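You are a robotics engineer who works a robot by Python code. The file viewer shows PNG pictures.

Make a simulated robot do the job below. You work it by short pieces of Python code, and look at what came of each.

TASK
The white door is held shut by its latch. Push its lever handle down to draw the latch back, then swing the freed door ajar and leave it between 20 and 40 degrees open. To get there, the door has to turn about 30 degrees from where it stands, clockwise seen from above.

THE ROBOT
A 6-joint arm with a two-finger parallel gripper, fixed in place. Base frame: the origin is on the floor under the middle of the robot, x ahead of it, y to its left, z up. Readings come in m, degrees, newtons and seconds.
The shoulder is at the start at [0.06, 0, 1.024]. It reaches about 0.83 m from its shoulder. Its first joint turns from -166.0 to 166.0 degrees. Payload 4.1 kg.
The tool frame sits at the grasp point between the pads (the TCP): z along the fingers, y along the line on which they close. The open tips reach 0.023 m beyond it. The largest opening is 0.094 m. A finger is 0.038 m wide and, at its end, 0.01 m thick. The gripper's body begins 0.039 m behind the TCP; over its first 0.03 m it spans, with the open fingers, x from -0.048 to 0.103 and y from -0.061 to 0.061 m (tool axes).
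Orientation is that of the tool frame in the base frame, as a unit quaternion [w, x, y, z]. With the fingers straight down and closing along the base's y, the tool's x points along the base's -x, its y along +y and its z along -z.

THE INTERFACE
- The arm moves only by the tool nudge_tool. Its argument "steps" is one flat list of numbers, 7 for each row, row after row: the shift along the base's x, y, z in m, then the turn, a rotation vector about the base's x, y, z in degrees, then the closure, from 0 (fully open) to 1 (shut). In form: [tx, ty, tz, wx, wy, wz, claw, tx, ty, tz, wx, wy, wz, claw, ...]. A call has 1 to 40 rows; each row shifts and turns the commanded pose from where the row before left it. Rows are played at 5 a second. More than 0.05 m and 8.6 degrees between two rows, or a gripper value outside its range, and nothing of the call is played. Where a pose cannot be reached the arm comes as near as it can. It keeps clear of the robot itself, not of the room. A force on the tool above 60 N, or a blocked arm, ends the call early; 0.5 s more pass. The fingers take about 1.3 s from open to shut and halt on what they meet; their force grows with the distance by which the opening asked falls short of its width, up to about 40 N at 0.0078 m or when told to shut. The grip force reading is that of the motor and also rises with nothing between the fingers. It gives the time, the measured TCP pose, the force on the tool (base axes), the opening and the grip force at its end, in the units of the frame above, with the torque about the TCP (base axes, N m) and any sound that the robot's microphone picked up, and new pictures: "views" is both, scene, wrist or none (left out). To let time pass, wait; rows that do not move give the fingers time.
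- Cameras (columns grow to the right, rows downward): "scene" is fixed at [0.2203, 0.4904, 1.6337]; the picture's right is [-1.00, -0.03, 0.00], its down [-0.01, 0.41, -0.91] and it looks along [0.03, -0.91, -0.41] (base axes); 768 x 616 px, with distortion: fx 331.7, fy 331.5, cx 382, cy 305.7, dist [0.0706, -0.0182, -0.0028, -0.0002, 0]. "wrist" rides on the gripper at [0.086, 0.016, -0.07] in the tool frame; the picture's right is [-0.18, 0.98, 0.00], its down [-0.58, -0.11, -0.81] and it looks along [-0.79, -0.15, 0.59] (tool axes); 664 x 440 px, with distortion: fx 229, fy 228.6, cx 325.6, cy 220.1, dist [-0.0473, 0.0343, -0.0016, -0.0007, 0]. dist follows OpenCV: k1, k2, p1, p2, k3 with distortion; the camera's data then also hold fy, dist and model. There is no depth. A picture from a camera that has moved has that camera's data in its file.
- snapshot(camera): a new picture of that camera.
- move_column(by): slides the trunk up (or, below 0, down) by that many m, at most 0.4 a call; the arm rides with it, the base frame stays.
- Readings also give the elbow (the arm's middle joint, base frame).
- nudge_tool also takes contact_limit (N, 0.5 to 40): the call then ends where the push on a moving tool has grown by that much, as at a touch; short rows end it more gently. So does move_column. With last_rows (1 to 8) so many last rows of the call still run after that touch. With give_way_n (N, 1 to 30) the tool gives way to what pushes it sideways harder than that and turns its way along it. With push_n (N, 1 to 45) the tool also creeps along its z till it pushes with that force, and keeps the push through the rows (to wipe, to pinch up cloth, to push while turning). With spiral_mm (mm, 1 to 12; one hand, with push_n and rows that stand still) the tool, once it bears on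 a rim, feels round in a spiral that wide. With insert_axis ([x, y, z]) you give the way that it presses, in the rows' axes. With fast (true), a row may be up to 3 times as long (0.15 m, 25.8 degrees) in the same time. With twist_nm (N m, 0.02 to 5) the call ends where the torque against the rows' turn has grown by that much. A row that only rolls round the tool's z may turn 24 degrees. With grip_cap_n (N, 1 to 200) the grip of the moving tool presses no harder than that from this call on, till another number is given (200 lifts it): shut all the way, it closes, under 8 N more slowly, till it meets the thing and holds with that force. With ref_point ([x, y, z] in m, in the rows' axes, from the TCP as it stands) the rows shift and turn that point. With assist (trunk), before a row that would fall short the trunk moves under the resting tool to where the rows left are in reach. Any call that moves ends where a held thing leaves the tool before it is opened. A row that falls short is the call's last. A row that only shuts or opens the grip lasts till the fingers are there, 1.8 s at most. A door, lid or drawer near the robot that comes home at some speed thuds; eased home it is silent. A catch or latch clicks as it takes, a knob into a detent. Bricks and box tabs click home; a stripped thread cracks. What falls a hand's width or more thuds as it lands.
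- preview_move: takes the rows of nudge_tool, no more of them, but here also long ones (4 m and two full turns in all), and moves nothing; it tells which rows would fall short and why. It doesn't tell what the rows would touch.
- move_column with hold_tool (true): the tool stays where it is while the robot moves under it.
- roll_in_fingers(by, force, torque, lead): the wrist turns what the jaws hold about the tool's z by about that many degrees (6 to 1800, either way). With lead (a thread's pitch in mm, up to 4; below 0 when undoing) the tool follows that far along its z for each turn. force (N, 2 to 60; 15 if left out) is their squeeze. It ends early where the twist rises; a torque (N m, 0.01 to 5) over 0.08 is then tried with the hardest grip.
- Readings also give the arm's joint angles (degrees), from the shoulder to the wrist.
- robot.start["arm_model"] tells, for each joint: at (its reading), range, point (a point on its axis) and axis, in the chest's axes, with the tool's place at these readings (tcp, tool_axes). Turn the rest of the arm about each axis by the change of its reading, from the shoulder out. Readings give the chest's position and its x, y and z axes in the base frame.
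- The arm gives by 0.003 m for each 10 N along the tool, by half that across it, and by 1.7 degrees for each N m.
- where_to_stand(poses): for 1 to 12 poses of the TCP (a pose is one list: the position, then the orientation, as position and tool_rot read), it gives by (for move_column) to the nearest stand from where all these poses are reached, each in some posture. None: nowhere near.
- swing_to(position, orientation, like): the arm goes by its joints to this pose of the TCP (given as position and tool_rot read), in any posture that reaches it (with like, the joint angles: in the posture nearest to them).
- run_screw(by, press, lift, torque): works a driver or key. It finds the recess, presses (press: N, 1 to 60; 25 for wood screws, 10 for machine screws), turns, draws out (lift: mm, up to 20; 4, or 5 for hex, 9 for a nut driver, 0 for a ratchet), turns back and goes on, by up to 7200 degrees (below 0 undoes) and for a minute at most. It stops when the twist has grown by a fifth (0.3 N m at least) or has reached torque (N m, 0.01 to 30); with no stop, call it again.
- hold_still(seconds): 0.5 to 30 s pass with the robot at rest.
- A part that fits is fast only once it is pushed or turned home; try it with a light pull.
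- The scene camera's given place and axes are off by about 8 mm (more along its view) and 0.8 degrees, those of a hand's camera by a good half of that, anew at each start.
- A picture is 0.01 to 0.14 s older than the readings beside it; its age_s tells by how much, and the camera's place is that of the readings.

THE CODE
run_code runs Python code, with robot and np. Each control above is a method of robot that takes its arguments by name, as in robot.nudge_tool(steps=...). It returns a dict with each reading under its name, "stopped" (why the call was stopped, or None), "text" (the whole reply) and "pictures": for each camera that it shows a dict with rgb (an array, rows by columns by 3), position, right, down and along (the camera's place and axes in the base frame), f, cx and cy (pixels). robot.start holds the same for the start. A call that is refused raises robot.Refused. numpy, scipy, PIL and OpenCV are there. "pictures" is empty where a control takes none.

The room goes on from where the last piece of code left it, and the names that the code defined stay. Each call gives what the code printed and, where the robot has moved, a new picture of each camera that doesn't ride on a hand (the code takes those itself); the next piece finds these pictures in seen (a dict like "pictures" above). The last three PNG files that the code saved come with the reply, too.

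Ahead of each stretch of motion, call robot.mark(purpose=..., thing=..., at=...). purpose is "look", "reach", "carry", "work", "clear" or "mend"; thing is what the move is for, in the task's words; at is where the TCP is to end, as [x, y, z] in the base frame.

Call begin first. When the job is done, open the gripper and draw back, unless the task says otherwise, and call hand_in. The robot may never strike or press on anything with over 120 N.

Request:
begin()

```text
The code runs in /workdir/runs/start0.
time_s: 0.0
position: [0.4713, -0.0813, 1.1683]
tool_rot: [0.0, -0.001, 1.0, -0.001]
contact_force: [-0.3, -0.3, 0.2]
ft_torque: [0.01, 0.0, 0.02]
grip_width: 0.0942
grasp_force: 0.1
joint angles: [11.3, 8.2, 0.0, 84.8, 0.0, 86.9, -11.3]
elbow: [0.1415, -0.0161, 1.3286]
trunk travel left (down, up): [-0.454, 0.136]
chest position: [0.0006, 0.0005, 1.0246]
chest axes: [[1.0, 0.0, 0.0], [0.0, 1.0, 0.0], [0.0, 0.0, 1.0]]
at 0 s; pictures: scene
```

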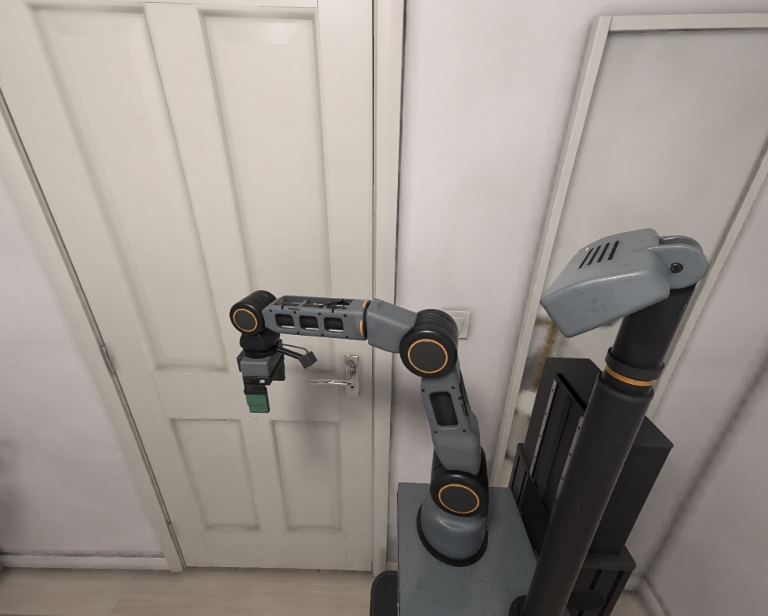

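```python
import numpy as np, cv2, json
from PIL import Image
s=robot.start
for k,v in s.items():
    if k!='pictures': print(k, v)
print(s['pictures'].keys())
p=robot.snapshot(camera='scene'); w=robot.snapshot(camera='wrist')
print(p.keys())
for q in (p,w):
    for n,c in q['pictures'].items():
        print(n,{k:v for k,v in c.items() if k!='rgb'})
sc0=p['pictures']['scene']; wr0=w['pictures']['wrist']
Image.fromarray(sc0['rgb']).resize((1536,1232),Image.LANCZOS).save('sc0.png')
Image.fromarray(wr0['rgb']).resize((1328,880),Image.LANCZOS).save('wr0.png')
Image.fromarray(sc0['rgb'][330:420,290:400]).resize((1100,900),Image.BICUBIC).save('sc0z.png')
```

```text
stopped None
text time_s: 0.0
position: [0.4713, -0.0813, 1.1683]
tool_rot: [0.0, -0.001, 1.0, -0.001]
contact_force: [-0.3, -0.3, 0.2]
ft_torque: [0.01, 0.0, 0.02]
grip_width: 0.0942
grasp_force: 0.1
joint angles: [11.3, 8.2, 0.0, 84.8, 0.0, 86.9, -11.3]
elbow: [0.1415, -0.0161, 1.3286]
trunk travel left (down, up): [-0.454, 0.136]
chest position: [0.0006, 0.0005, 1.0246]
chest axes: [[1.0, 0.0, 0.0], [0.0, 1.0, 0.0], [0.0, 0.0, 1.0]]
time_s 0.0
position [0.4713, -0.0813, 1.1683]
tool_rot [0.0, -0.001, 1.0, -0.001]
contact_force [-0.3, -0.3, 0.2]
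ft_torque [0.01, 0.0, 0.02]
grip_width 0.0942
grasp_force 0.1
joint angles [11.3, 8.2, 0.0, 84.8, 0.0, 86.9, -11.3]
elbow [0.1415, -0.0161, 1.3286]
trunk travel left (down, up) [-0.454, 0.136]
chest position [0.0006, 0.0005, 1.0246]
chest axes [[1.0, 0.0, 0.0], [0.0, 1.0, 0.0], [0.0, 0.0, 1.0]]
arm_model {'at': [11.3, 8.23, 0.0, 84.82, 0.0, 86.94, -11.31], 'range': [[-164.0, 164.0], [-84.0, 118.0], [0.0, 0.0], [2.0, 147.0], [-164.0, 164.0], [-115.0, 115.0], [-172.0, 172.0]], 'point': [[0.06, 0.0, -0.1608], [0.06, 0.0, 0.0001], [0.0732, -0.0027, 0.0928], [0.139, -0.0158, 0.3038], [0.2464, -0.0373, 0.3343], [0.4707, -0.0822, 0.322], [0.4707, -0.0822, 0.252]], 'axis': [[0.0, 0.0, -1.0], [0.196, 0.9806, 0.0], [0.0, 0.0, 0.0], [0.196, 0.9806, 0.0], [0.9792, -0.1957, -0.0533], [0.196, 0.9806, 0.0], [0.0, 0.0, -1.0]], 'slides': [False, False, False, False, False, False, False], 'tcp': [0.4707, -0.0822, 0.145], 'tool_axes': [[-1.0, 0.0, 0.0], [0.0, 1.0, 0.0], [0.0, 0.0, -1.0]]}
dict_keys(['scene', 'wrist'])
dict_keys(['stopped', 'text', 'taken', 'pictures'])
scene {'position': array([0.2203, 0.4904, 1.6337]), 'right': array([-0.9995, -0.0329,  0.    ]), 'down': array([-0.0135,  0.4104, -0.9118]), 'along': array([ 0.03  , -0.9113, -0.4107]), 'f': 331.7, 'cx': 382.0, 'cy': 305.7, 'fy': 331.5, 'dist': array([ 0.0706, -0.0182, -0.0028, -0.0002,  0.    ]), 'model': 'radial', 'age_s': 0.122}
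wrist {'position': array([ 0.3851, -0.0679,  1.24  ]), 'right': array([ 0.1833,  0.983 , -0.0011]), 'down': array([ 0.5811, -0.1074,  0.8067]), 'along': array([ 0.7929, -0.1485, -0.5909]), 'f': 229.0, 'cx': 325.6, 'cy': 220.1, 'fy': 228.6, 'dist': array([-0.0473,  0.0343, -0.0016, -0.0007,  0.    ]), 'model': 'radial', 'age_s': 0.094}
at 0 s; pictures: sc0.png, wr0.png, sc0z.png
```

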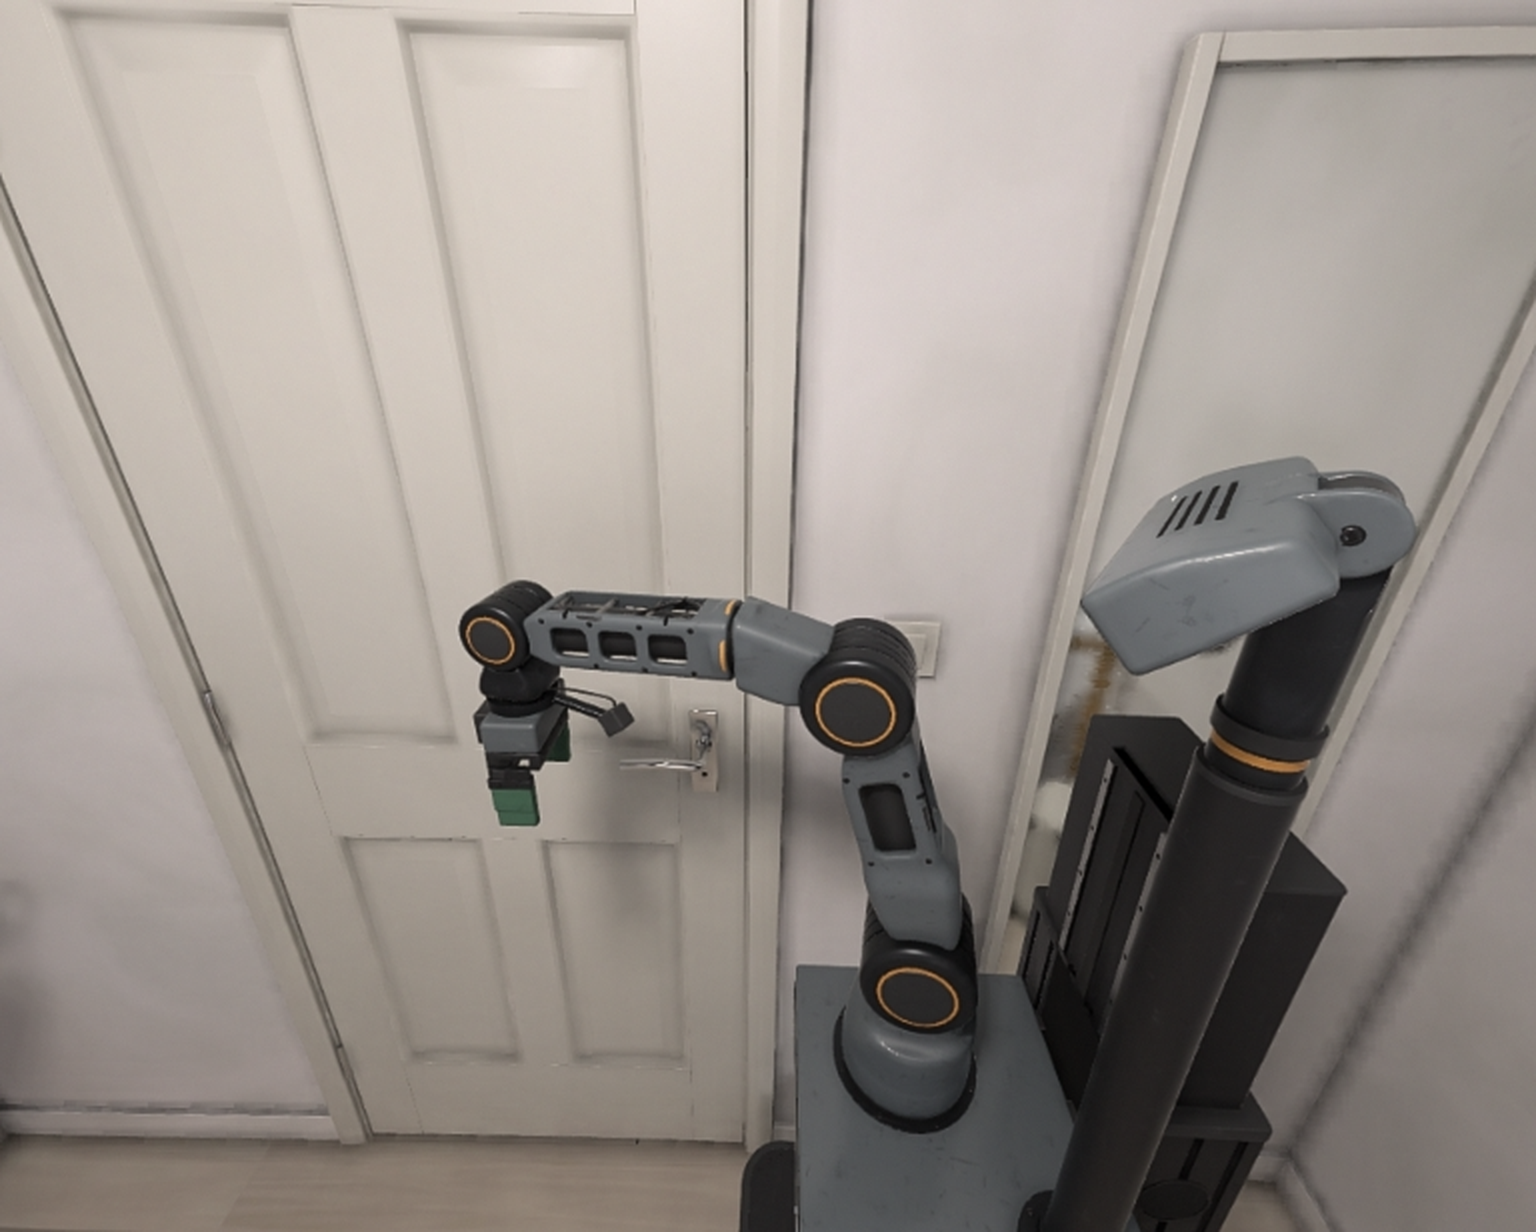

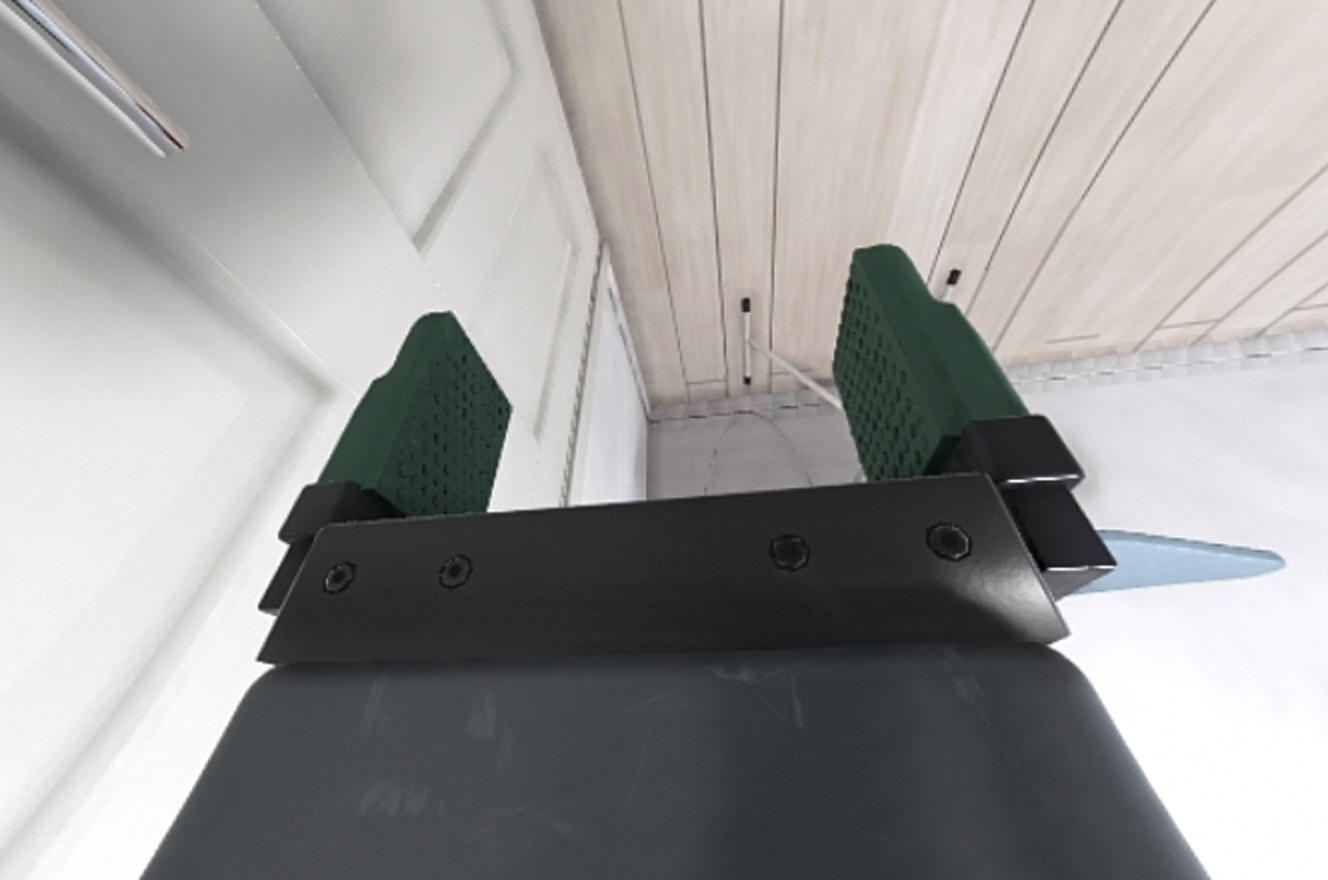

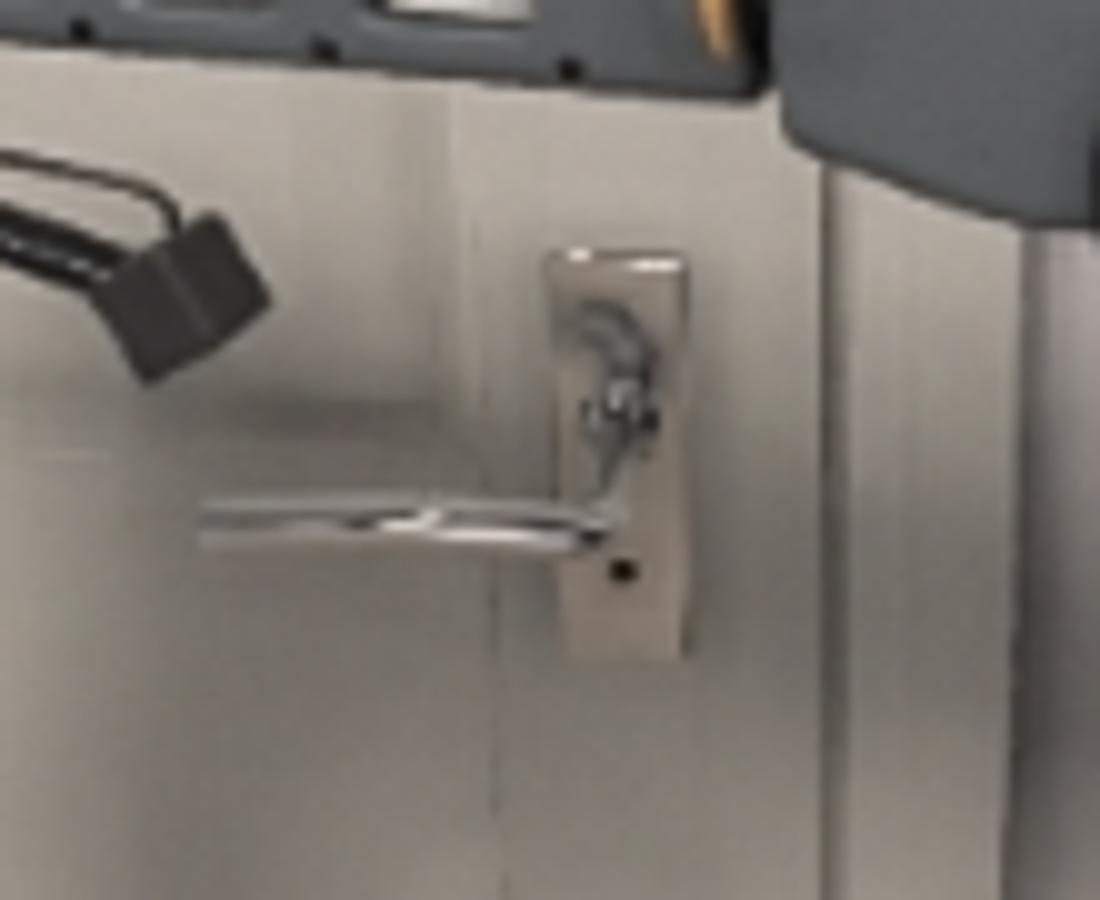

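```python
def ray(c,u,v):
    K=np.array([[c['f'],0,c['cx']],[0,c['fy'],c['cy']],[0,0,1]])
    xy=cv2.undistortPointsIter(np.array([[[u,v]]],float),K,np.array(c['dist'],float),None,None,(3,100,1e-9))[0,0]
    d=xy[0]*np.array(c['right'])+xy[1]*np.array(c['down'])+np.array(c['along'])
    return np.array(c['position'],float), d/np.linalg.norm(d)
def proj(c,P):
    P=np.atleast_2d(P)-np.array(c['position'])
    Q=np.stack([P@c['right'],P@c['down'],P@c['along']],1)
    K=np.array([[c['f'],0,c['cx']],[0,c['fy'],c['cy']],[0,0,1]])
    return cv2.projectPoints(Q.astype(float),np.zeros(3),np.zeros(3),K,np.array(c['dist'],float))[0][:,0]
def hit(c,u,v,ax,val):
    o,d=ray(c,u,v); return o+d*(val-o[ax])/d[ax]
def tri(*rs):
    A=np.zeros((3,3));b=np.zeros(3)
    for o,d in rs:
        M=np.eye(3)-np.outer(d,d);A+=M;b+=M@o
    P=np.linalg.solve(A,b)
    return P,[float(np.linalg.norm(np.cross(P-o,d))) for o,d in rs]
np.set_printoptions(precision=4,suppress=True)
for uv in [(186,570),(372,572),(170,572),(182,572),(10,568),(160,570),(630,590)]:
    print(uv,hit(sc0,*uv,2,0))
print('tip',tri(ray(sc0,310,382),ray(wr0,88,75)))
def crop(c,x0,y0,x1,y1,k,name,gain=None):
    im=c['rgb'][y0:y1,x0:x1]
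    if gain:
        f=im.astype(float); lo,hi=np.percentile(f,[0.5,99.5]); im=np.clip((f-lo)/(hi-lo)*255,0,255).astype(np.uint8)
    im=cv2.resize(im,None,fx=k,fy=k,interpolation=cv2.INTER_CUBIC).copy()
    st=10 if (x1-x0)<200 else 50
    for x in range((x0//st+1)*st,x1,st):
        X=int((x-x0+.5)*k); cv2.line(im,(X,0),(X,8),(255,0,0),1); cv2.putText(im,str(x),(X-14,22),0,0.45,(255,0,0),1)
    for y in range((y0//st+1)*st,y1,st):
        Y=int((y-y0+.5)*k); cv2.line(im,(0,Y),(8,Y),(255,0,0),1); cv2.putText(im,str(y),(10,Y+4),0,0.45,(255,0,0),1)
    Image.fromarray(im).save(name); return im
crop(sc0,140,490,420,600,5,'a.png',1); crop(wr0,0,0,170,130,7,'b.png',1); crop(sc0,80,320,400,460,4,'c.png',1);
```

```text
(186, 570) [ 1.0819 -0.3622  0.    ]
(372, 572) [ 0.291  -0.3689  0.    ]
(170, 572) [ 1.1447 -0.3544  0.    ]
(182, 572) [ 1.0944 -0.3548  0.    ]
(10, 568) [ 1.8249 -0.3606  0.    ]
(160, 570) [ 1.1913 -0.3613  0.    ]
(630, 590) [-0.7561 -0.3561  0.    ]
tip (array([ 0.4138, -0.1743,  1.129 ]), [0.005714168180461483, 0.0057141681804615055])
at 0 s; pictures: a.png, b.png, c.png
```

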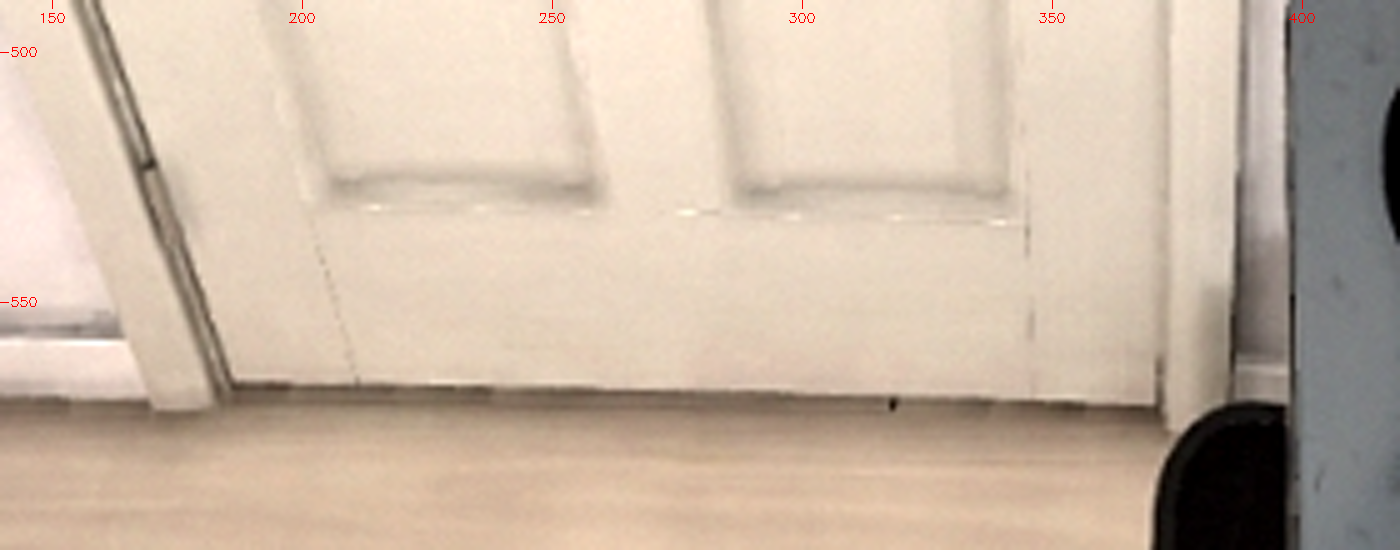

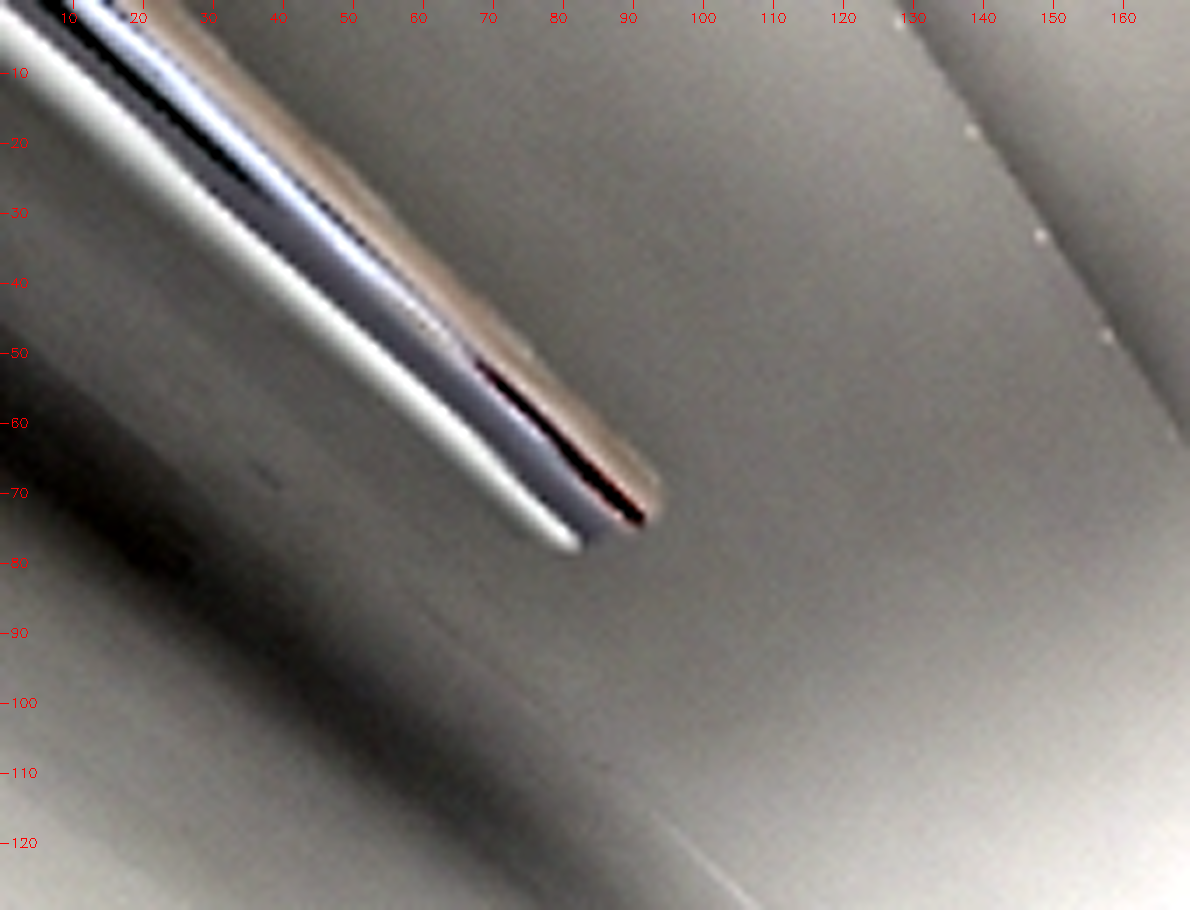

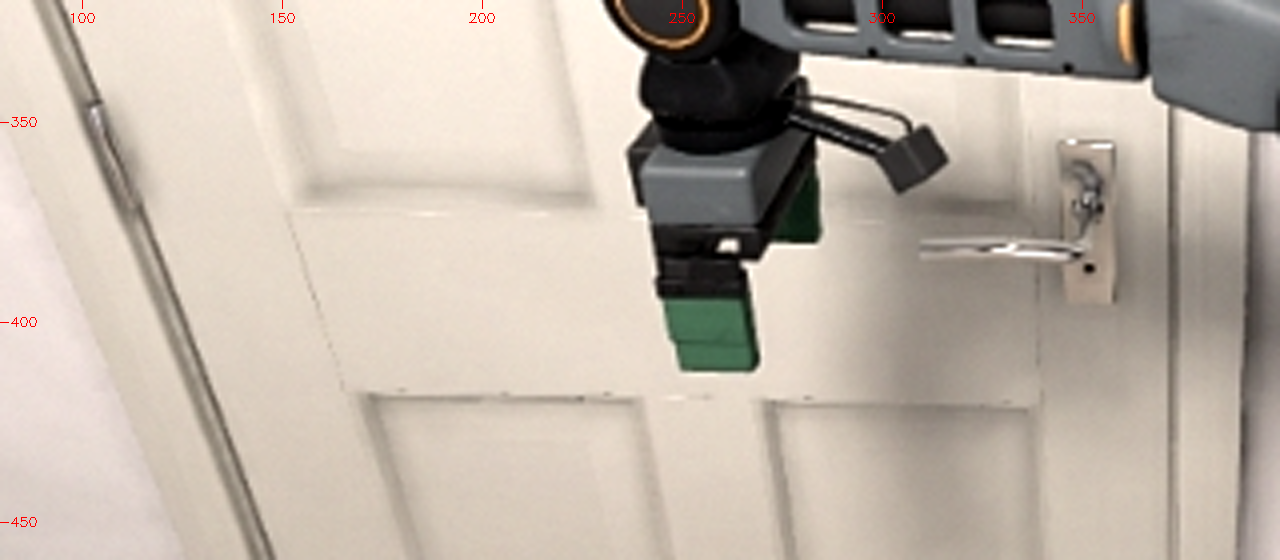

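```python
print('door bottom (z=.008)',[hit(sc0,*uv,2,0.008) for uv in [(186,566),(280,568),(370,570.5)]])
for uv in [(267,0),(283,60),(300,118)]:
    print('wrist floor',hit(wr0,*uv,2,0))
for Y in (-0.35,-0.37,-0.39):
    print('Y',Y)
    for n,uv in dict(plateTL=(344.5,355.5),plateTR=(358,356),plateBL=(346,395),plateBR=(358,395),boss=(351.5,370),edge=(372.5,370),edge2=(373,20),edge3=(371.5,565),hingeT=(103,345),hingeB=(113,372),hinge2=(169,523),rail=(339,421),railL=(165.5,417)).items():
        print('  ',n,hit(sc0,*uv,1,Y))
    for n,uv in dict(tip=(310,382),elbow=(350,382.5)).items():
        print('  ',n,hit(sc0,*uv,1,Y+0.055))
    print('  wrist tip',hit(wr0,88,74,1,Y+0.055),hit(wr0,12,0,1,Y+0.055))
crop(wr0,100,0,340,230,5,'b.png',1);
```

```text
door bottom (z=.008) [array([ 1.0864, -0.3727,  0.008 ]), array([ 0.684, -0.37 ,  0.008]), array([ 0.2995, -0.3699,  0.008 ])]
wrist floor [ 0.5493 -0.3365  0.    ]
wrist floor [ 0.7548 -0.3424  0.    ]
wrist floor [ 1.0499 -0.342   0.    ]
Y -0.35
   plateTL [ 0.3601 -0.35    1.0898]
   plateTR [ 0.3197 -0.35    1.0888]
   plateBL [ 0.3619 -0.35    0.943 ]
   plateBR [ 0.3238 -0.35    0.9439]
   boss [ 0.3411 -0.35    1.0382]
   edge [ 0.2769 -0.35    1.0396]
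   edge2 [ 0.2654 -0.35    1.8627]
   edge3 [ 0.291  -0.35    0.0823]
   hingeT [ 1.0613 -0.35    1.1152]
   hingeB [ 1.0637 -0.35    1.0203]
   hinge2 [ 1.0692 -0.35    0.3206]
   rail [ 0.3894 -0.35    0.8365]
   railL [ 0.9529 -0.35    0.8453]
   tip [ 0.4555 -0.295   1.033 ]
   elbow [ 0.3391 -0.295   1.0336]
  wrist tip [ 0.4344 -0.295   1.0113] [ 0.3936 -0.295   1.0112]
Y -0.37
   plateTL [ 0.3635 -0.37    1.0768]
   plateTR [ 0.3221 -0.37    1.0758]
   plateBL [ 0.3653 -0.37    0.9266]
   plateBR [ 0.3263 -0.37    0.9275]
   boss [ 0.3439 -0.37    1.024 ]
   edge [ 0.2782 -0.37    1.0254]
   edge2 [ 0.2664 -0.37    1.8682]
   edge3 [ 0.2927 -0.37    0.0454]
   hingeT [ 1.0813 -0.37    1.1029]
   hingeB [ 1.0838 -0.37    1.0057]
   hinge2 [ 1.0894 -0.37    0.2893]
   rail [ 0.3934 -0.37    0.8176]
   railL [ 0.9703 -0.37    0.8265]
   tip [ 0.4615 -0.315   1.0177]
   elbow [ 0.3421 -0.315   1.0183]
  wrist tip [ 0.4387 -0.315   0.9912] [ 0.3943 -0.315   0.991 ]
Y -0.39
   plateTL [ 0.3668 -0.39    1.0639]
   plateTR [ 0.3245 -0.39    1.0629]
   plateBL [ 0.3686 -0.39    0.9102]
   plateBR [ 0.3288 -0.39    0.9111]
   boss [ 0.3468 -0.39    1.0098]
   edge [ 0.2796 -0.39    1.0113]
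   edge2 [ 0.2675 -0.39    1.8736]
   edge3 [ 0.2944 -0.39    0.0084]
   hingeT [ 1.1013 -0.39    1.0906]
   hingeB [ 1.1038 -0.39    0.9911]
   hinge2 [ 1.1096 -0.39    0.2581]
   rail [ 0.3974 -0.39    0.7986]
   railL [ 0.9878 -0.39    0.8078]
   tip [ 0.4675 -0.335   1.0024]
   elbow [ 0.3451 -0.335   1.003 ]
  wrist tip [ 0.4431 -0.335   0.971 ] [ 0.3951 -0.335   0.9709]
at 0 s; pictures: b.png
```

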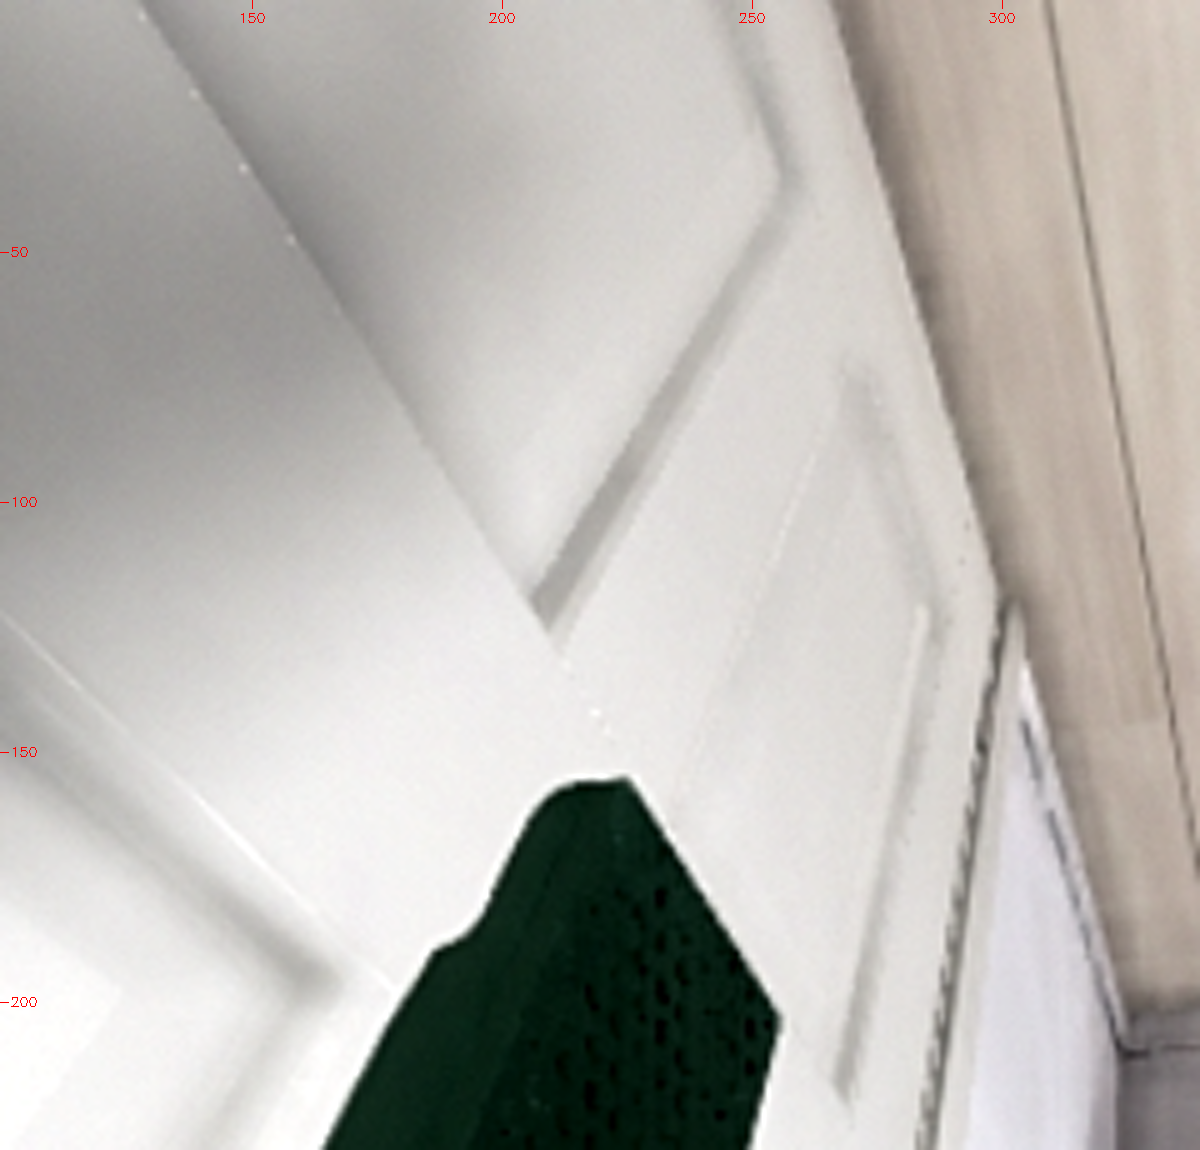

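```python
from scipy.spatial.transform import Rotation as Rot
from scipy.optimize import least_squares
from scipy.ndimage import map_coordinates, gaussian_filter
g=gaussian_filter(sc0['rgb'].astype(float).mean(2),0.7)
def darkline(pts,n=25,hw=3,horiz=False,g=g):
    pts=np.array(pts,float); out=[]
    a=0 if horiz else 1
    co=np.polyfit(pts[:,a],pts[:,1-a],min(2,len(pts)-1))
    for t in np.linspace(pts[0,a],pts[-1,a],n):
        c=np.polyval(co,t); ss=np.arange(-hw,hw+.01,.1)+c
        val=sum(map_coordinates(g,[ss,np.full_like(ss,t+e)] if horiz else [np.full_like(ss,t+e),ss],order=3) for e in (0,))
        m=ss[np.argmin(val)]; out.append((t,m) if horiz else (m,t))
    return np.array(out)
L1=darkline([(373,5),(373.5,150),(373,285)]); L1b=darkline([(372.5,355),(372,450),(371.5,565)])
L2=darkline([(3,93),(104,343),(147,452),(184,562)],n=40)
L3=darkline([(405,5),(400,150),(395,295)]); L3b=darkline([(392,360),(389,450),(387,560)])
im=sc0['rgb'].copy()
for L in (L1,L1b,L2,L3,L3b):
    for u,v in L: cv2.circle(im,(int(round(u)),int(round(v))),1,(255,0,0),-1)
Image.fromarray(im).resize((1536,1232)).save('a.png')
def planeN(c,L):
    D=np.array([ray(c,*p)[1] for p in L]); 
    for _ in range(3):
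        n=np.linalg.svd(D)[2][-1]; r=D@n; D=D[np.abs(r)<2*r.std()]
    return n, r.std()*331
Ns=[planeN(sc0,L) for L in (np.vstack([L1,L1b]),L2,np.vstack([L3,L3b]))]
print(Ns)
v=np.linalg.svd(np.array([n for n,_ in Ns]))[2][-1]; v*=np.sign(v[2]); print('vertical',v,np.degrees(v))
ax=np.cross(v,[0,0,1]); Rc=Rot.from_rotvec(ax)
def fix(c,Rc,dp=(0,0,0)):
    c=dict(c)
    for k in('right','down','along'): c[k]=Rc.apply(c[k])
    c['position']=np.array(c['position'])+dp
    return c
sc1=fix(sc0,Rc)
print('door bottom',[hit(sc1,*uv,2,0.008) for uv in [(186,566),(280,568),(370,570.5)]])
T=np.array(s['position'])
for c in (sc0,sc1): print('fingertip corners',proj(c,[T+[0.019,0.057,-0.023],T+[-0.019,0.057,-0.023]]), 'seen (250,412),(269,412)')
print('tip',tri(ray(sc1,310,382),ray(wr0,88,74)))
for Y in (-0.34,-0.35):
    print('Y',Y)
    for n,uv in dict(plateTL=(344.5,355.5),plateBR=(358,395),boss=(351.5,370),edge=(372.5,370),edge2=(373,20),edge3=(371.5,565),hingeT=(103,345),hingeB=(113,372),hinge2=(169,523)).items():
        print('  ',n,hit(sc1,*uv,1,Y))
    for n,uv in dict(tip=(310,382),elbow=(350,382.5)).items():
        print('  ',n,hit(sc1,*uv,1,Y+0.055))
    print('  wrist tip',hit(wr0,88,74,1,Y+0.055))
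```

```text
[(array([-0.9982, -0.0577, -0.0132]), np.float64(0.10871370817536771)), (array([0.7096, 0.7046, 0.0051]), np.float64(0.032155379902803996)), (array([ 0.9998, -0.0147,  0.014 ]), np.float64(0.10637171526047513))]
vertical [-0.0138  0.0066  0.9999] [-0.7897  0.3784 57.2891]
door bottom [array([ 1.0549, -0.3528,  0.008 ]), array([ 0.6583, -0.3531,  0.008 ]), array([ 0.2768, -0.3557,  0.008 ])]
fingertip corners [[256.3277 419.8788]
 [275.2668 420.0954]] seen (250,412),(269,412)
fingertip corners [[253.0907 415.9084]
 [272.0669 416.3234]] seen (250,412),(269,412)
tip (array([ 0.4231, -0.2231,  1.0804]), [0.004510748219457002, 0.004510748219457116])
Y -0.34
   plateTL [ 0.3516 -0.34    1.0866]
   plateBR [ 0.3137 -0.34    0.9415]
   boss [ 0.332  -0.34    1.0354]
   edge [ 0.2683 -0.34    1.0377]
   edge2 [ 0.2678 -0.34    1.8535]
   edge3 [ 0.2696 -0.34    0.0754]
   hingeT [ 1.0475 -0.34    1.1023]
   hingeB [ 1.0492 -0.34    1.0077]
   hinge2 [ 1.0497 -0.34    0.3055]
   tip [ 0.4454 -0.285   1.0293]
   elbow [ 0.3299 -0.285   1.0315]
  wrist tip [ 0.4322 -0.285   1.0214]
Y -0.35
   plateTL [ 0.3532 -0.35    1.08  ]
   plateBR [ 0.3148 -0.35    0.9332]
   boss [ 0.3333 -0.35    1.0282]
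   edge [ 0.2689 -0.35    1.0305]
   edge2 [ 0.2684 -0.35    1.8561]
   edge3 [ 0.2702 -0.35    0.0567]
   hingeT [ 1.0575 -0.35    1.0959]
   hingeB [ 1.0592 -0.35    1.0001]
   hinge2 [ 1.0597 -0.35    0.2895]
   tip [ 0.4483 -0.295   1.0215]
   elbow [ 0.3313 -0.295   1.0237]
  wrist tip [ 0.4344 -0.295   1.0113]
at 0 s; pictures: a.png
```

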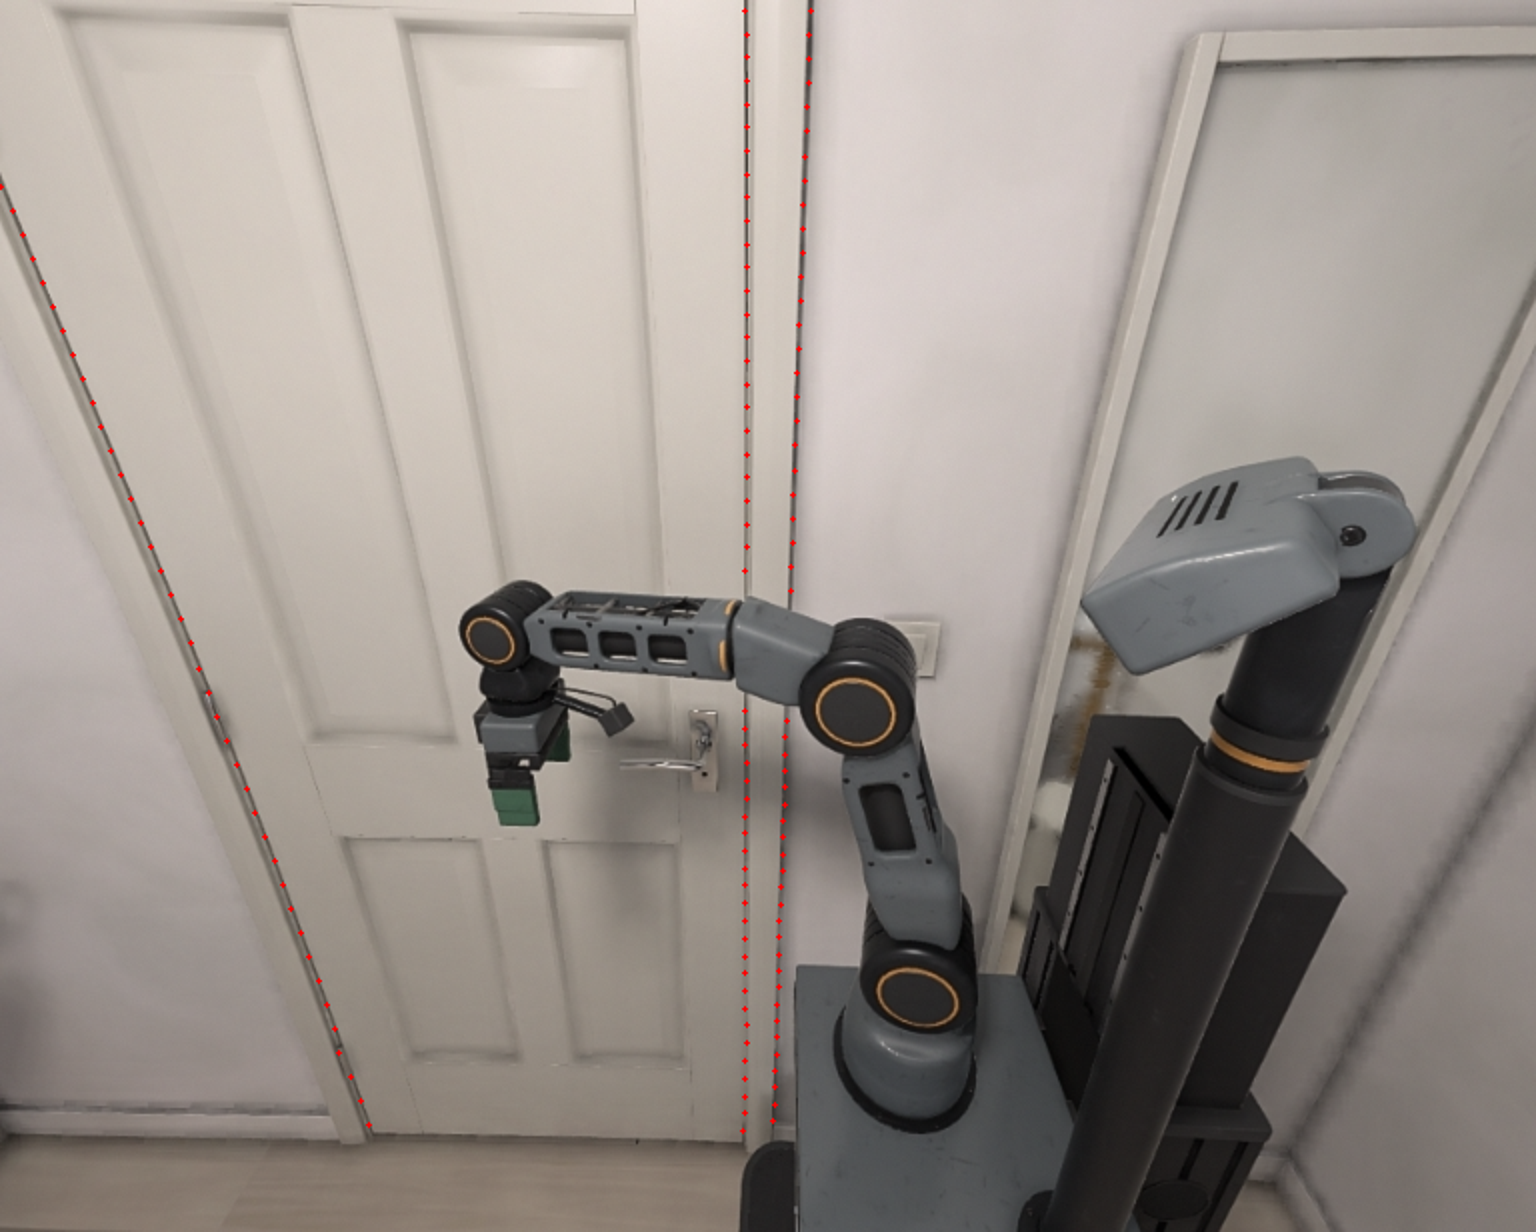

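```python
am=s['arm_model']; Q0=np.array(am['at']); PT=np.array(am['point']); AX=np.array(am['axis']); IDX=[0,1,3,4,5,6]
RG=np.array(am['range'])
def fk(q,chest):
    R=np.eye(3); t=np.zeros(3); pts={}
    for i in IDX:
        pts[i]=R@PT[i]+t+chest
        Ri=Rot.from_rotvec(AX[i]/np.linalg.norm(AX[i])*np.radians(q[i]-Q0[i])).as_matrix()
        t=R@(PT[i]-Ri@PT[i])+t; R=R@Ri
    return R@np.array(am['tcp'])+t+chest, R@np.array(am['tool_axes']).T, pts
def ik(P,R,q0,chest):
    def f(x):
        q=np.zeros(7); q[IDX]=x; p,r,_=fk(q,chest)
        return np.r_[p-P,0.2*Rot.from_matrix(r@R.T).as_rotvec()]
    r=least_squares(f,np.array(q0)[IDX]); q=np.zeros(7); q[IDX]=r.x; return q,np.linalg.norm(r.fun)
Rz=lambda a:Rot.from_euler('z',a,degrees=True).as_matrix()
Ry=lambda a:Rot.from_euler('y',a,degrees=True).as_matrix()
Rx=lambda a:Rot.from_euler('x',a,degrees=True).as_matrix()
Rstart=np.diag([-1.,1,-1])
H=np.array([1.047,-0.34,0]); S=np.array([0.326,-0.29,1.03]); E=np.array([0.264,-0.345,0])
def pose(G,Rg,lev,door):
    p=S+Ry(lev)@(G-S); R=Ry(lev)@Rg
    return H+Rz(-door)@(p-H), Rz(-door)@R
chest=np.array(s['chest position'])
for dz in (0,0.1):
  for psi,pit in ((15,0),(25,0),(25,15),(15,15)):
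    print('dz',dz,'psi',psi,'pitch',pit)
    Rg=Rx(pit)@Rz(psi)@Rx(-90)@Rstart; G=S+[0.075,0,0]; ch=chest+[0,0,dz]
    q=np.array([20,20,0,125,-80,70,-50.])
    for lev,door,off in ((0,0,.07),(0,0,0),(40,0,0),(40,4,0),(0,8,0),(0,27,0),(0,30,0),(0,28,.08)):
        p,R=pose(G+[0,off,0],Rg,lev,door); q,e=ik(p,R,q,ch); W=fk(q,ch)[2][5]
        Ed=H+Rz(-door)@(E-H); d=(W-[.06,0,0])[:2]; d/=np.linalg.norm(d); rel=(Ed-[.06,0,0])[:2]
        print('  ',lev,door,off,q[IDX].round(0),round(e,4),'edge clr %.3f'%(rel[0]*d[1]-rel[1]*d[0]))
```

```text
dz 0 psi 15 pitch 0
   0 0 0.07 [  10.   15.  138. -112.   79.   66.] 0.0 edge clr 0.307
   0 0 0 [  22.   18.  135. -124.   74.   67.] 0.0 edge clr 0.244
   40 0 0 [  23.   20.  136. -118.   68.   30.] 0.0 edge clr 0.241
   40 4 0 [  13.   20.  136. -105.   73.   28.] 0.0 edge clr 0.236
   0 8 0 [   4.   19.  132. -100.   85.   61.] 0.0 edge clr 0.220
   0 27 0 [-20.  41.  93. -67. 112.  48.] 0.0 edge clr 0.088
   0 30 0 [-22.  46.  83. -65. 118.  45.] 0.0 edge clr 0.069
   0 28 0.08 [-26.  53.  70. -66. 122.  40.] 0.0 edge clr 0.107
dz 0 psi 25 pitch 0
   0 0 0.07 [  13.   12.  144. -125.   75.   70.] 0.0 edge clr 0.292
   0 0 0 [  26.   15.  139. -138.   70.   73.] 0.0 edge clr 0.221
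   40 0 0 [  26.   15.  139. -127.   57.   31.] 0.0 edge clr 0.221
   40 4 0 [  16.   15.  140. -112.   62.   28.] 0.0 edge clr 0.224
   0 8 0 [   6.   16.  138. -111.   80.   65.] 0.0 edge clr 0.213
   0 27 0 [-22.  37. 100. -72. 106.  50.] 0.0 edge clr 0.096
   0 30 0 [-23.  42.  90. -70. 110.  46.] 0.0 edge clr 0.078
   0 28 0.08 [-28.  49.  78. -70. 114.  41.] 0.0 edge clr 0.115
dz 0 psi 25 pitch 15
   0 0 0.07 [  14.    4.  143. -118.   58.   66.] 0.0 edge clr 0.287
   0 0 0 [  27.    8.  138. -131.   51.   70.] 0.0 edge clr 0.215
   40 0 0 [  25.   13.  133. -104.   48.   19.] 0.0 edge clr 0.228
   40 4 0 [ 16.  13. 134. -93.  55.  18.] 0.0 edge clr 0.224
   0 8 0 [   7.    9.  137. -103.   65.   62.] 0.0 edge clr 0.209
   0 27 0 [-21.  32. 100. -65.  97.  53.] 0.0 edge clr 0.094
   0 30 0 [-23.  37.  91. -62. 102.  51.] 0.0 edge clr 0.077
   0 28 0.08 [-27.  44.  79. -62. 106.  47.] 0.0 edge clr 0.114
dz 0 psi 15 pitch 15
   0 0 0.07 [  11.    8.  137. -103.   63.   59.] 0.0 edge clr 0.302
   0 0 0 [  23.   10.  133. -114.   56.   60.] 0.0 edge clr 0.238
   40 0 0 [ 22.  18. 130. -99.  60.  18.] 0.0 edge clr 0.246
   40 4 0 [ 13.  18. 130. -88.  66.  17.] 0.0 edge clr 0.235
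   0 8 0 [  5.  12. 131. -91.  71.  56.] 0.0 edge clr 0.216
   0 27 0 [-19.  36.  93. -59. 103.  51.] 0.0 edge clr 0.085
   0 30 0 [-21.  41.  83. -56. 109.  49.] 0.0 edge clr 0.067
   0 28 0.08 [-25.  48.  71. -56. 114.  45.] 0.0 edge clr 0.105
dz 0.1 psi 15 pitch 0
   0 0 0.07 [  10.   36.  136. -114.   86.   82.] 0.0 edge clr 0.307
   0 0 0 [  22.   37.  132. -127.   83.   81.] 0.0 edge clr 0.244
   40 0 0 [  23.   40.  132. -123.   76.   44.] 0.0 edge clr 0.241
   40 4 0 [  13.   40.  132. -109.   78.   43.] 0.0 edge clr 0.236
   0 8 0 [   4.   38.  129. -101.   87.   77.] 0.0 edge clr 0.220
   0 27 0 [-20.  54.  90. -63. 108.  58.] 0.0 edge clr 0.088
   0 30 0 [-22.  58.  80. -61. 113.  55.] 0.0 edge clr 0.069
   0 28 0.08 [-26.  65.  67. -62. 118.  49.] 0.0 edge clr 0.107
dz 0.1 psi 25 pitch 0
   0 0 0.07 [  13.   34.  141. -128.   87.   86.] 0.0 edge clr 0.292
   0 0 0 [  26.   35.  136. -141.   83.   85.] 0.0 edge clr 0.221
   40 0 0 [  26.   35.  136. -134.   68.   46.] 0.0 edge clr 0.221
   40 4 0 [  16.   35.  137. -119.   70.   45.] 0.0 edge clr 0.224
   0 8 0 [   6.   36.  135. -113.   86.   81.] 0.0 edge clr 0.213
   0 27 0 [-22.  50.  98. -70. 102.  60.] 0.0 edge clr 0.096
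   0 30 0 [-23.  55.  88. -67. 107.  56.] 0.0 edge clr 0.078
   0 28 0.08 [-28.  60.  76. -67. 111.  50.] 0.0 edge clr 0.115
dz 0.1 psi 25 pitch 15
   0 0 0.07 [  14.   25.  142. -126.   69.   86.] 0.0 edge clr 0.287
   0 0 0 [  27.   27.  138. -139.   64.   86.] 0.0 edge clr 0.215
   40 0 0 [  25.   31.  133. -117.   54.   40.] 0.0 edge clr 0.228
   40 4 0 [  16.   31.  133. -104.   58.   38.] 0.0 edge clr 0.224
   0 8 0 [   7.   27.  137. -110.   70.   81.] 0.0 edge clr 0.209
   0 27 0 [-21.  44. 100. -64.  91.  64.] 0.0 edge clr 0.094
   0 30 0 [-23.  49.  91. -60.  96.  61.] 0.0 edge clr 0.077
   0 28 0.08 [-27.  54.  79. -59. 101.  56.] 0.0 edge clr 0.114
dz 0.1 psi 15 pitch 15
   0 0 0.07 [  11.   26.  137. -111.   69.   79.] 0.0 edge clr 0.302
   0 0 0 [  23.   28.  133. -123.   65.   78.] 0.0 edge clr 0.238
   40 0 0 [  22.   35.  128. -107.   63.   36.] 0.0 edge clr 0.246
   40 4 0 [ 13.  36. 128. -95.  67.  35.] 0.0 edge clr 0.235
   0 8 0 [  5.  29. 131. -97.  72.  74.] 0.0 edge clr 0.216
   0 27 0 [-19.  47.  93. -57.  97.  61.] 0.0 edge clr 0.085
   0 30 0 [-21.  52.  83. -54. 103.  58.] 0.0 edge clr 0.067
   0 28 0.08 [-25.  58.  71. -53. 108.  54.] 0.0 edge clr 0.105
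at 0 s; pictures: none, as the robot has not moved
```

```python
from scipy.spatial.transform import Slerp
def q2R(q): return Rot.from_quat([q[1],q[2],q[3],q[0]]).as_matrix()
def rows_from(poses,claws):
    out=[]
    for (p0,R0),(p1,R1),c in zip(poses[:-1],poses[1:],claws):
        out+=list(p1-p0)+list(Rot.from_matrix(R1@R0.T).as_rotvec(degrees=True))+[c]
    return [float(x) for x in out]
def ease(n,a=0.25):
    t=(np.arange(n)+.5)/n; v=np.minimum(1,np.minimum(t,1-t)/a); return np.r_[0,np.cumsum(v)/v.sum()].clip(0,1)
def line(p0,R0,p1,R1,n):
    sl=Slerp([0,1],Rot.from_matrix([R0,R1]))
    return [(p0+(p1-p0)*t,sl(t).as_matrix()) for t in ease(n)]
Rg=Rx(10)@Rz(22)@Rx(-90)@Rstart
print(Rg)
P0=np.array(s['position']); R0=q2R(s['tool_rot'])
Ppre=np.array([0.400,-0.205,1.045])
path=line(P0,R0,Ppre,Rg,16)
q=Q0.copy()
for p,R in path:
    q,e=ik(p,R,q,chest); print(p,q[IDX].round(0),round(e,4))
rows=rows_from(path,np.linspace(0,0.35,17)[1:])
print(robot.preview_move(steps=rows)['text'])
```

```text
[[-0.9272 -0.      0.3746]
 [-0.3689  0.1736 -0.9131]
 [-0.065  -0.9848 -0.161 ]]
[ 0.4713 -0.0813  1.1683] [ 11.   8.  85.  -0.  87. -11.] 0.0
[ 0.4706 -0.0826  1.167 ] [ 11.   8.  86.  -1.  86. -11.] 0.0
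[ 0.4683 -0.0865  1.1632] [ 11.   7.  88.  -3.  84. -11.] 0.0
[ 0.4646 -0.0929  1.1567] [ 10.   5.  91.  -7.  81. -11.] 0.0
[ 0.4594 -0.1019  1.1477] [  9.   3.  95. -13.  76.  -9.] 0.0
[ 0.4535 -0.1122  1.1375] [  8.   1. 100. -20.  71.  -7.] 0.0
[ 0.4475 -0.1225  1.1272] [  7.  -1. 106. -27.  66.  -3.] 0.0
[ 0.4416 -0.1328  1.1169] [  6.  -2. 111. -36.  62.   2.] 0.0
[ 0.4356 -0.1431  1.1066] [  6.  -3. 116. -45.  58.   8.] 0.0
[ 0.4297 -0.1535  1.0964] [  5.  -4. 121. -55.  56.  15.] 0.0
[ 0.4238 -0.1638  1.0861] [  5.  -4. 126. -66.  54.  24.] 0.0
[ 0.4178 -0.1741  1.0758] [  5.  -3. 131. -78.  54.  34.] 0.0
[ 0.4119 -0.1844  1.0655] [  6.  -2. 135. -90.  56.  44.] 0.0
[ 0.4067 -0.1934  1.0566] [   7.    0.  138. -100.   59.   52.] 0.0
[ 0.403  -0.1998  1.0501] [   8.    2.  141. -107.   62.   58.] 0.0
[ 0.4007 -0.2037  1.0463] [   9.    4.  142. -111.   64.   61.] 0.0
[ 0.4   -0.205  1.045] [   9.    4.  142. -112.   65.   62.] 0.0
every row is in reach
at 0 s; pictures: scene
```

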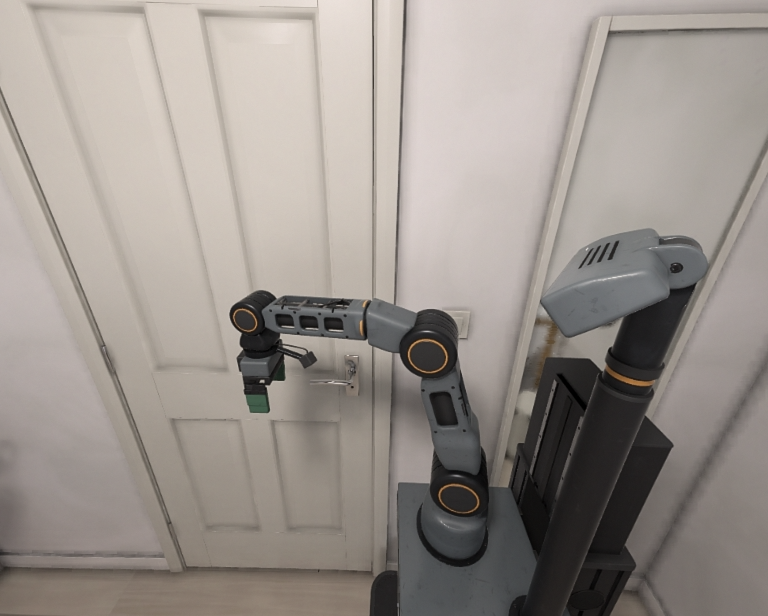

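```python
robot.mark(purpose="reach",thing="lever handle of the white door",at=[0.403,-0.29,1.03])
r=robot.nudge_tool(steps=rows); print(r['text'])
cmdP,cmdR=path[-1]
wr1=robot.snapshot(camera='wrist')['pictures']['wrist']; scA=robot.snapshot(camera='scene')['pictures']['scene']
print({k:v for k,v in wr1.items() if k!='rgb'})
crop(wr1,0,0,664,440,2,'a.png'); crop(scA,250,330,430,480,6,'b.png');
```

```text
time_s: 4.2
position: [0.3989, -0.2058, 1.045]
tool_rot: [0.146, -0.121, 0.753, -0.63]
contact_force: [-0.9, 0.1, -0.1]
ft_torque: [0.0, 0.03, -0.01]
grip_width: 0.0598
grasp_force: 0.1
joint angles: [9.2, 4.1, 0.0, 141.8, -111.8, 65.0, 62.2]
elbow: [0.1182, -0.006, 1.3347]
joints allow a turn about the tool's z of: [110.0, -230.0]
trunk travel left (down, up): [-0.454, 0.136]
chest position: [0.0005, 0.0006, 1.0246]
chest axes: [[1.0, 0.0, 0.0001], [0.0, 1.0, -0.0001], [-0.0001, 0.0001, 1.0]]
{'position': array([ 0.2945, -0.1705,  1.0372]), 'right': array([ 0.1732,  0.2418, -0.9548]), 'down': array([0.2384, 0.9303, 0.2789]), 'along': array([ 0.9556, -0.2759,  0.1035]), 'f': 229.0, 'cx': 325.6, 'cy': 220.1, 'fy': 228.6, 'dist': array([-0.0473,  0.0343, -0.0016, -0.0007,  0.    ]), 'model': 'radial', 'age_s': 0.113}
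at 4 s; pictures: scene, a.png, b.png
```

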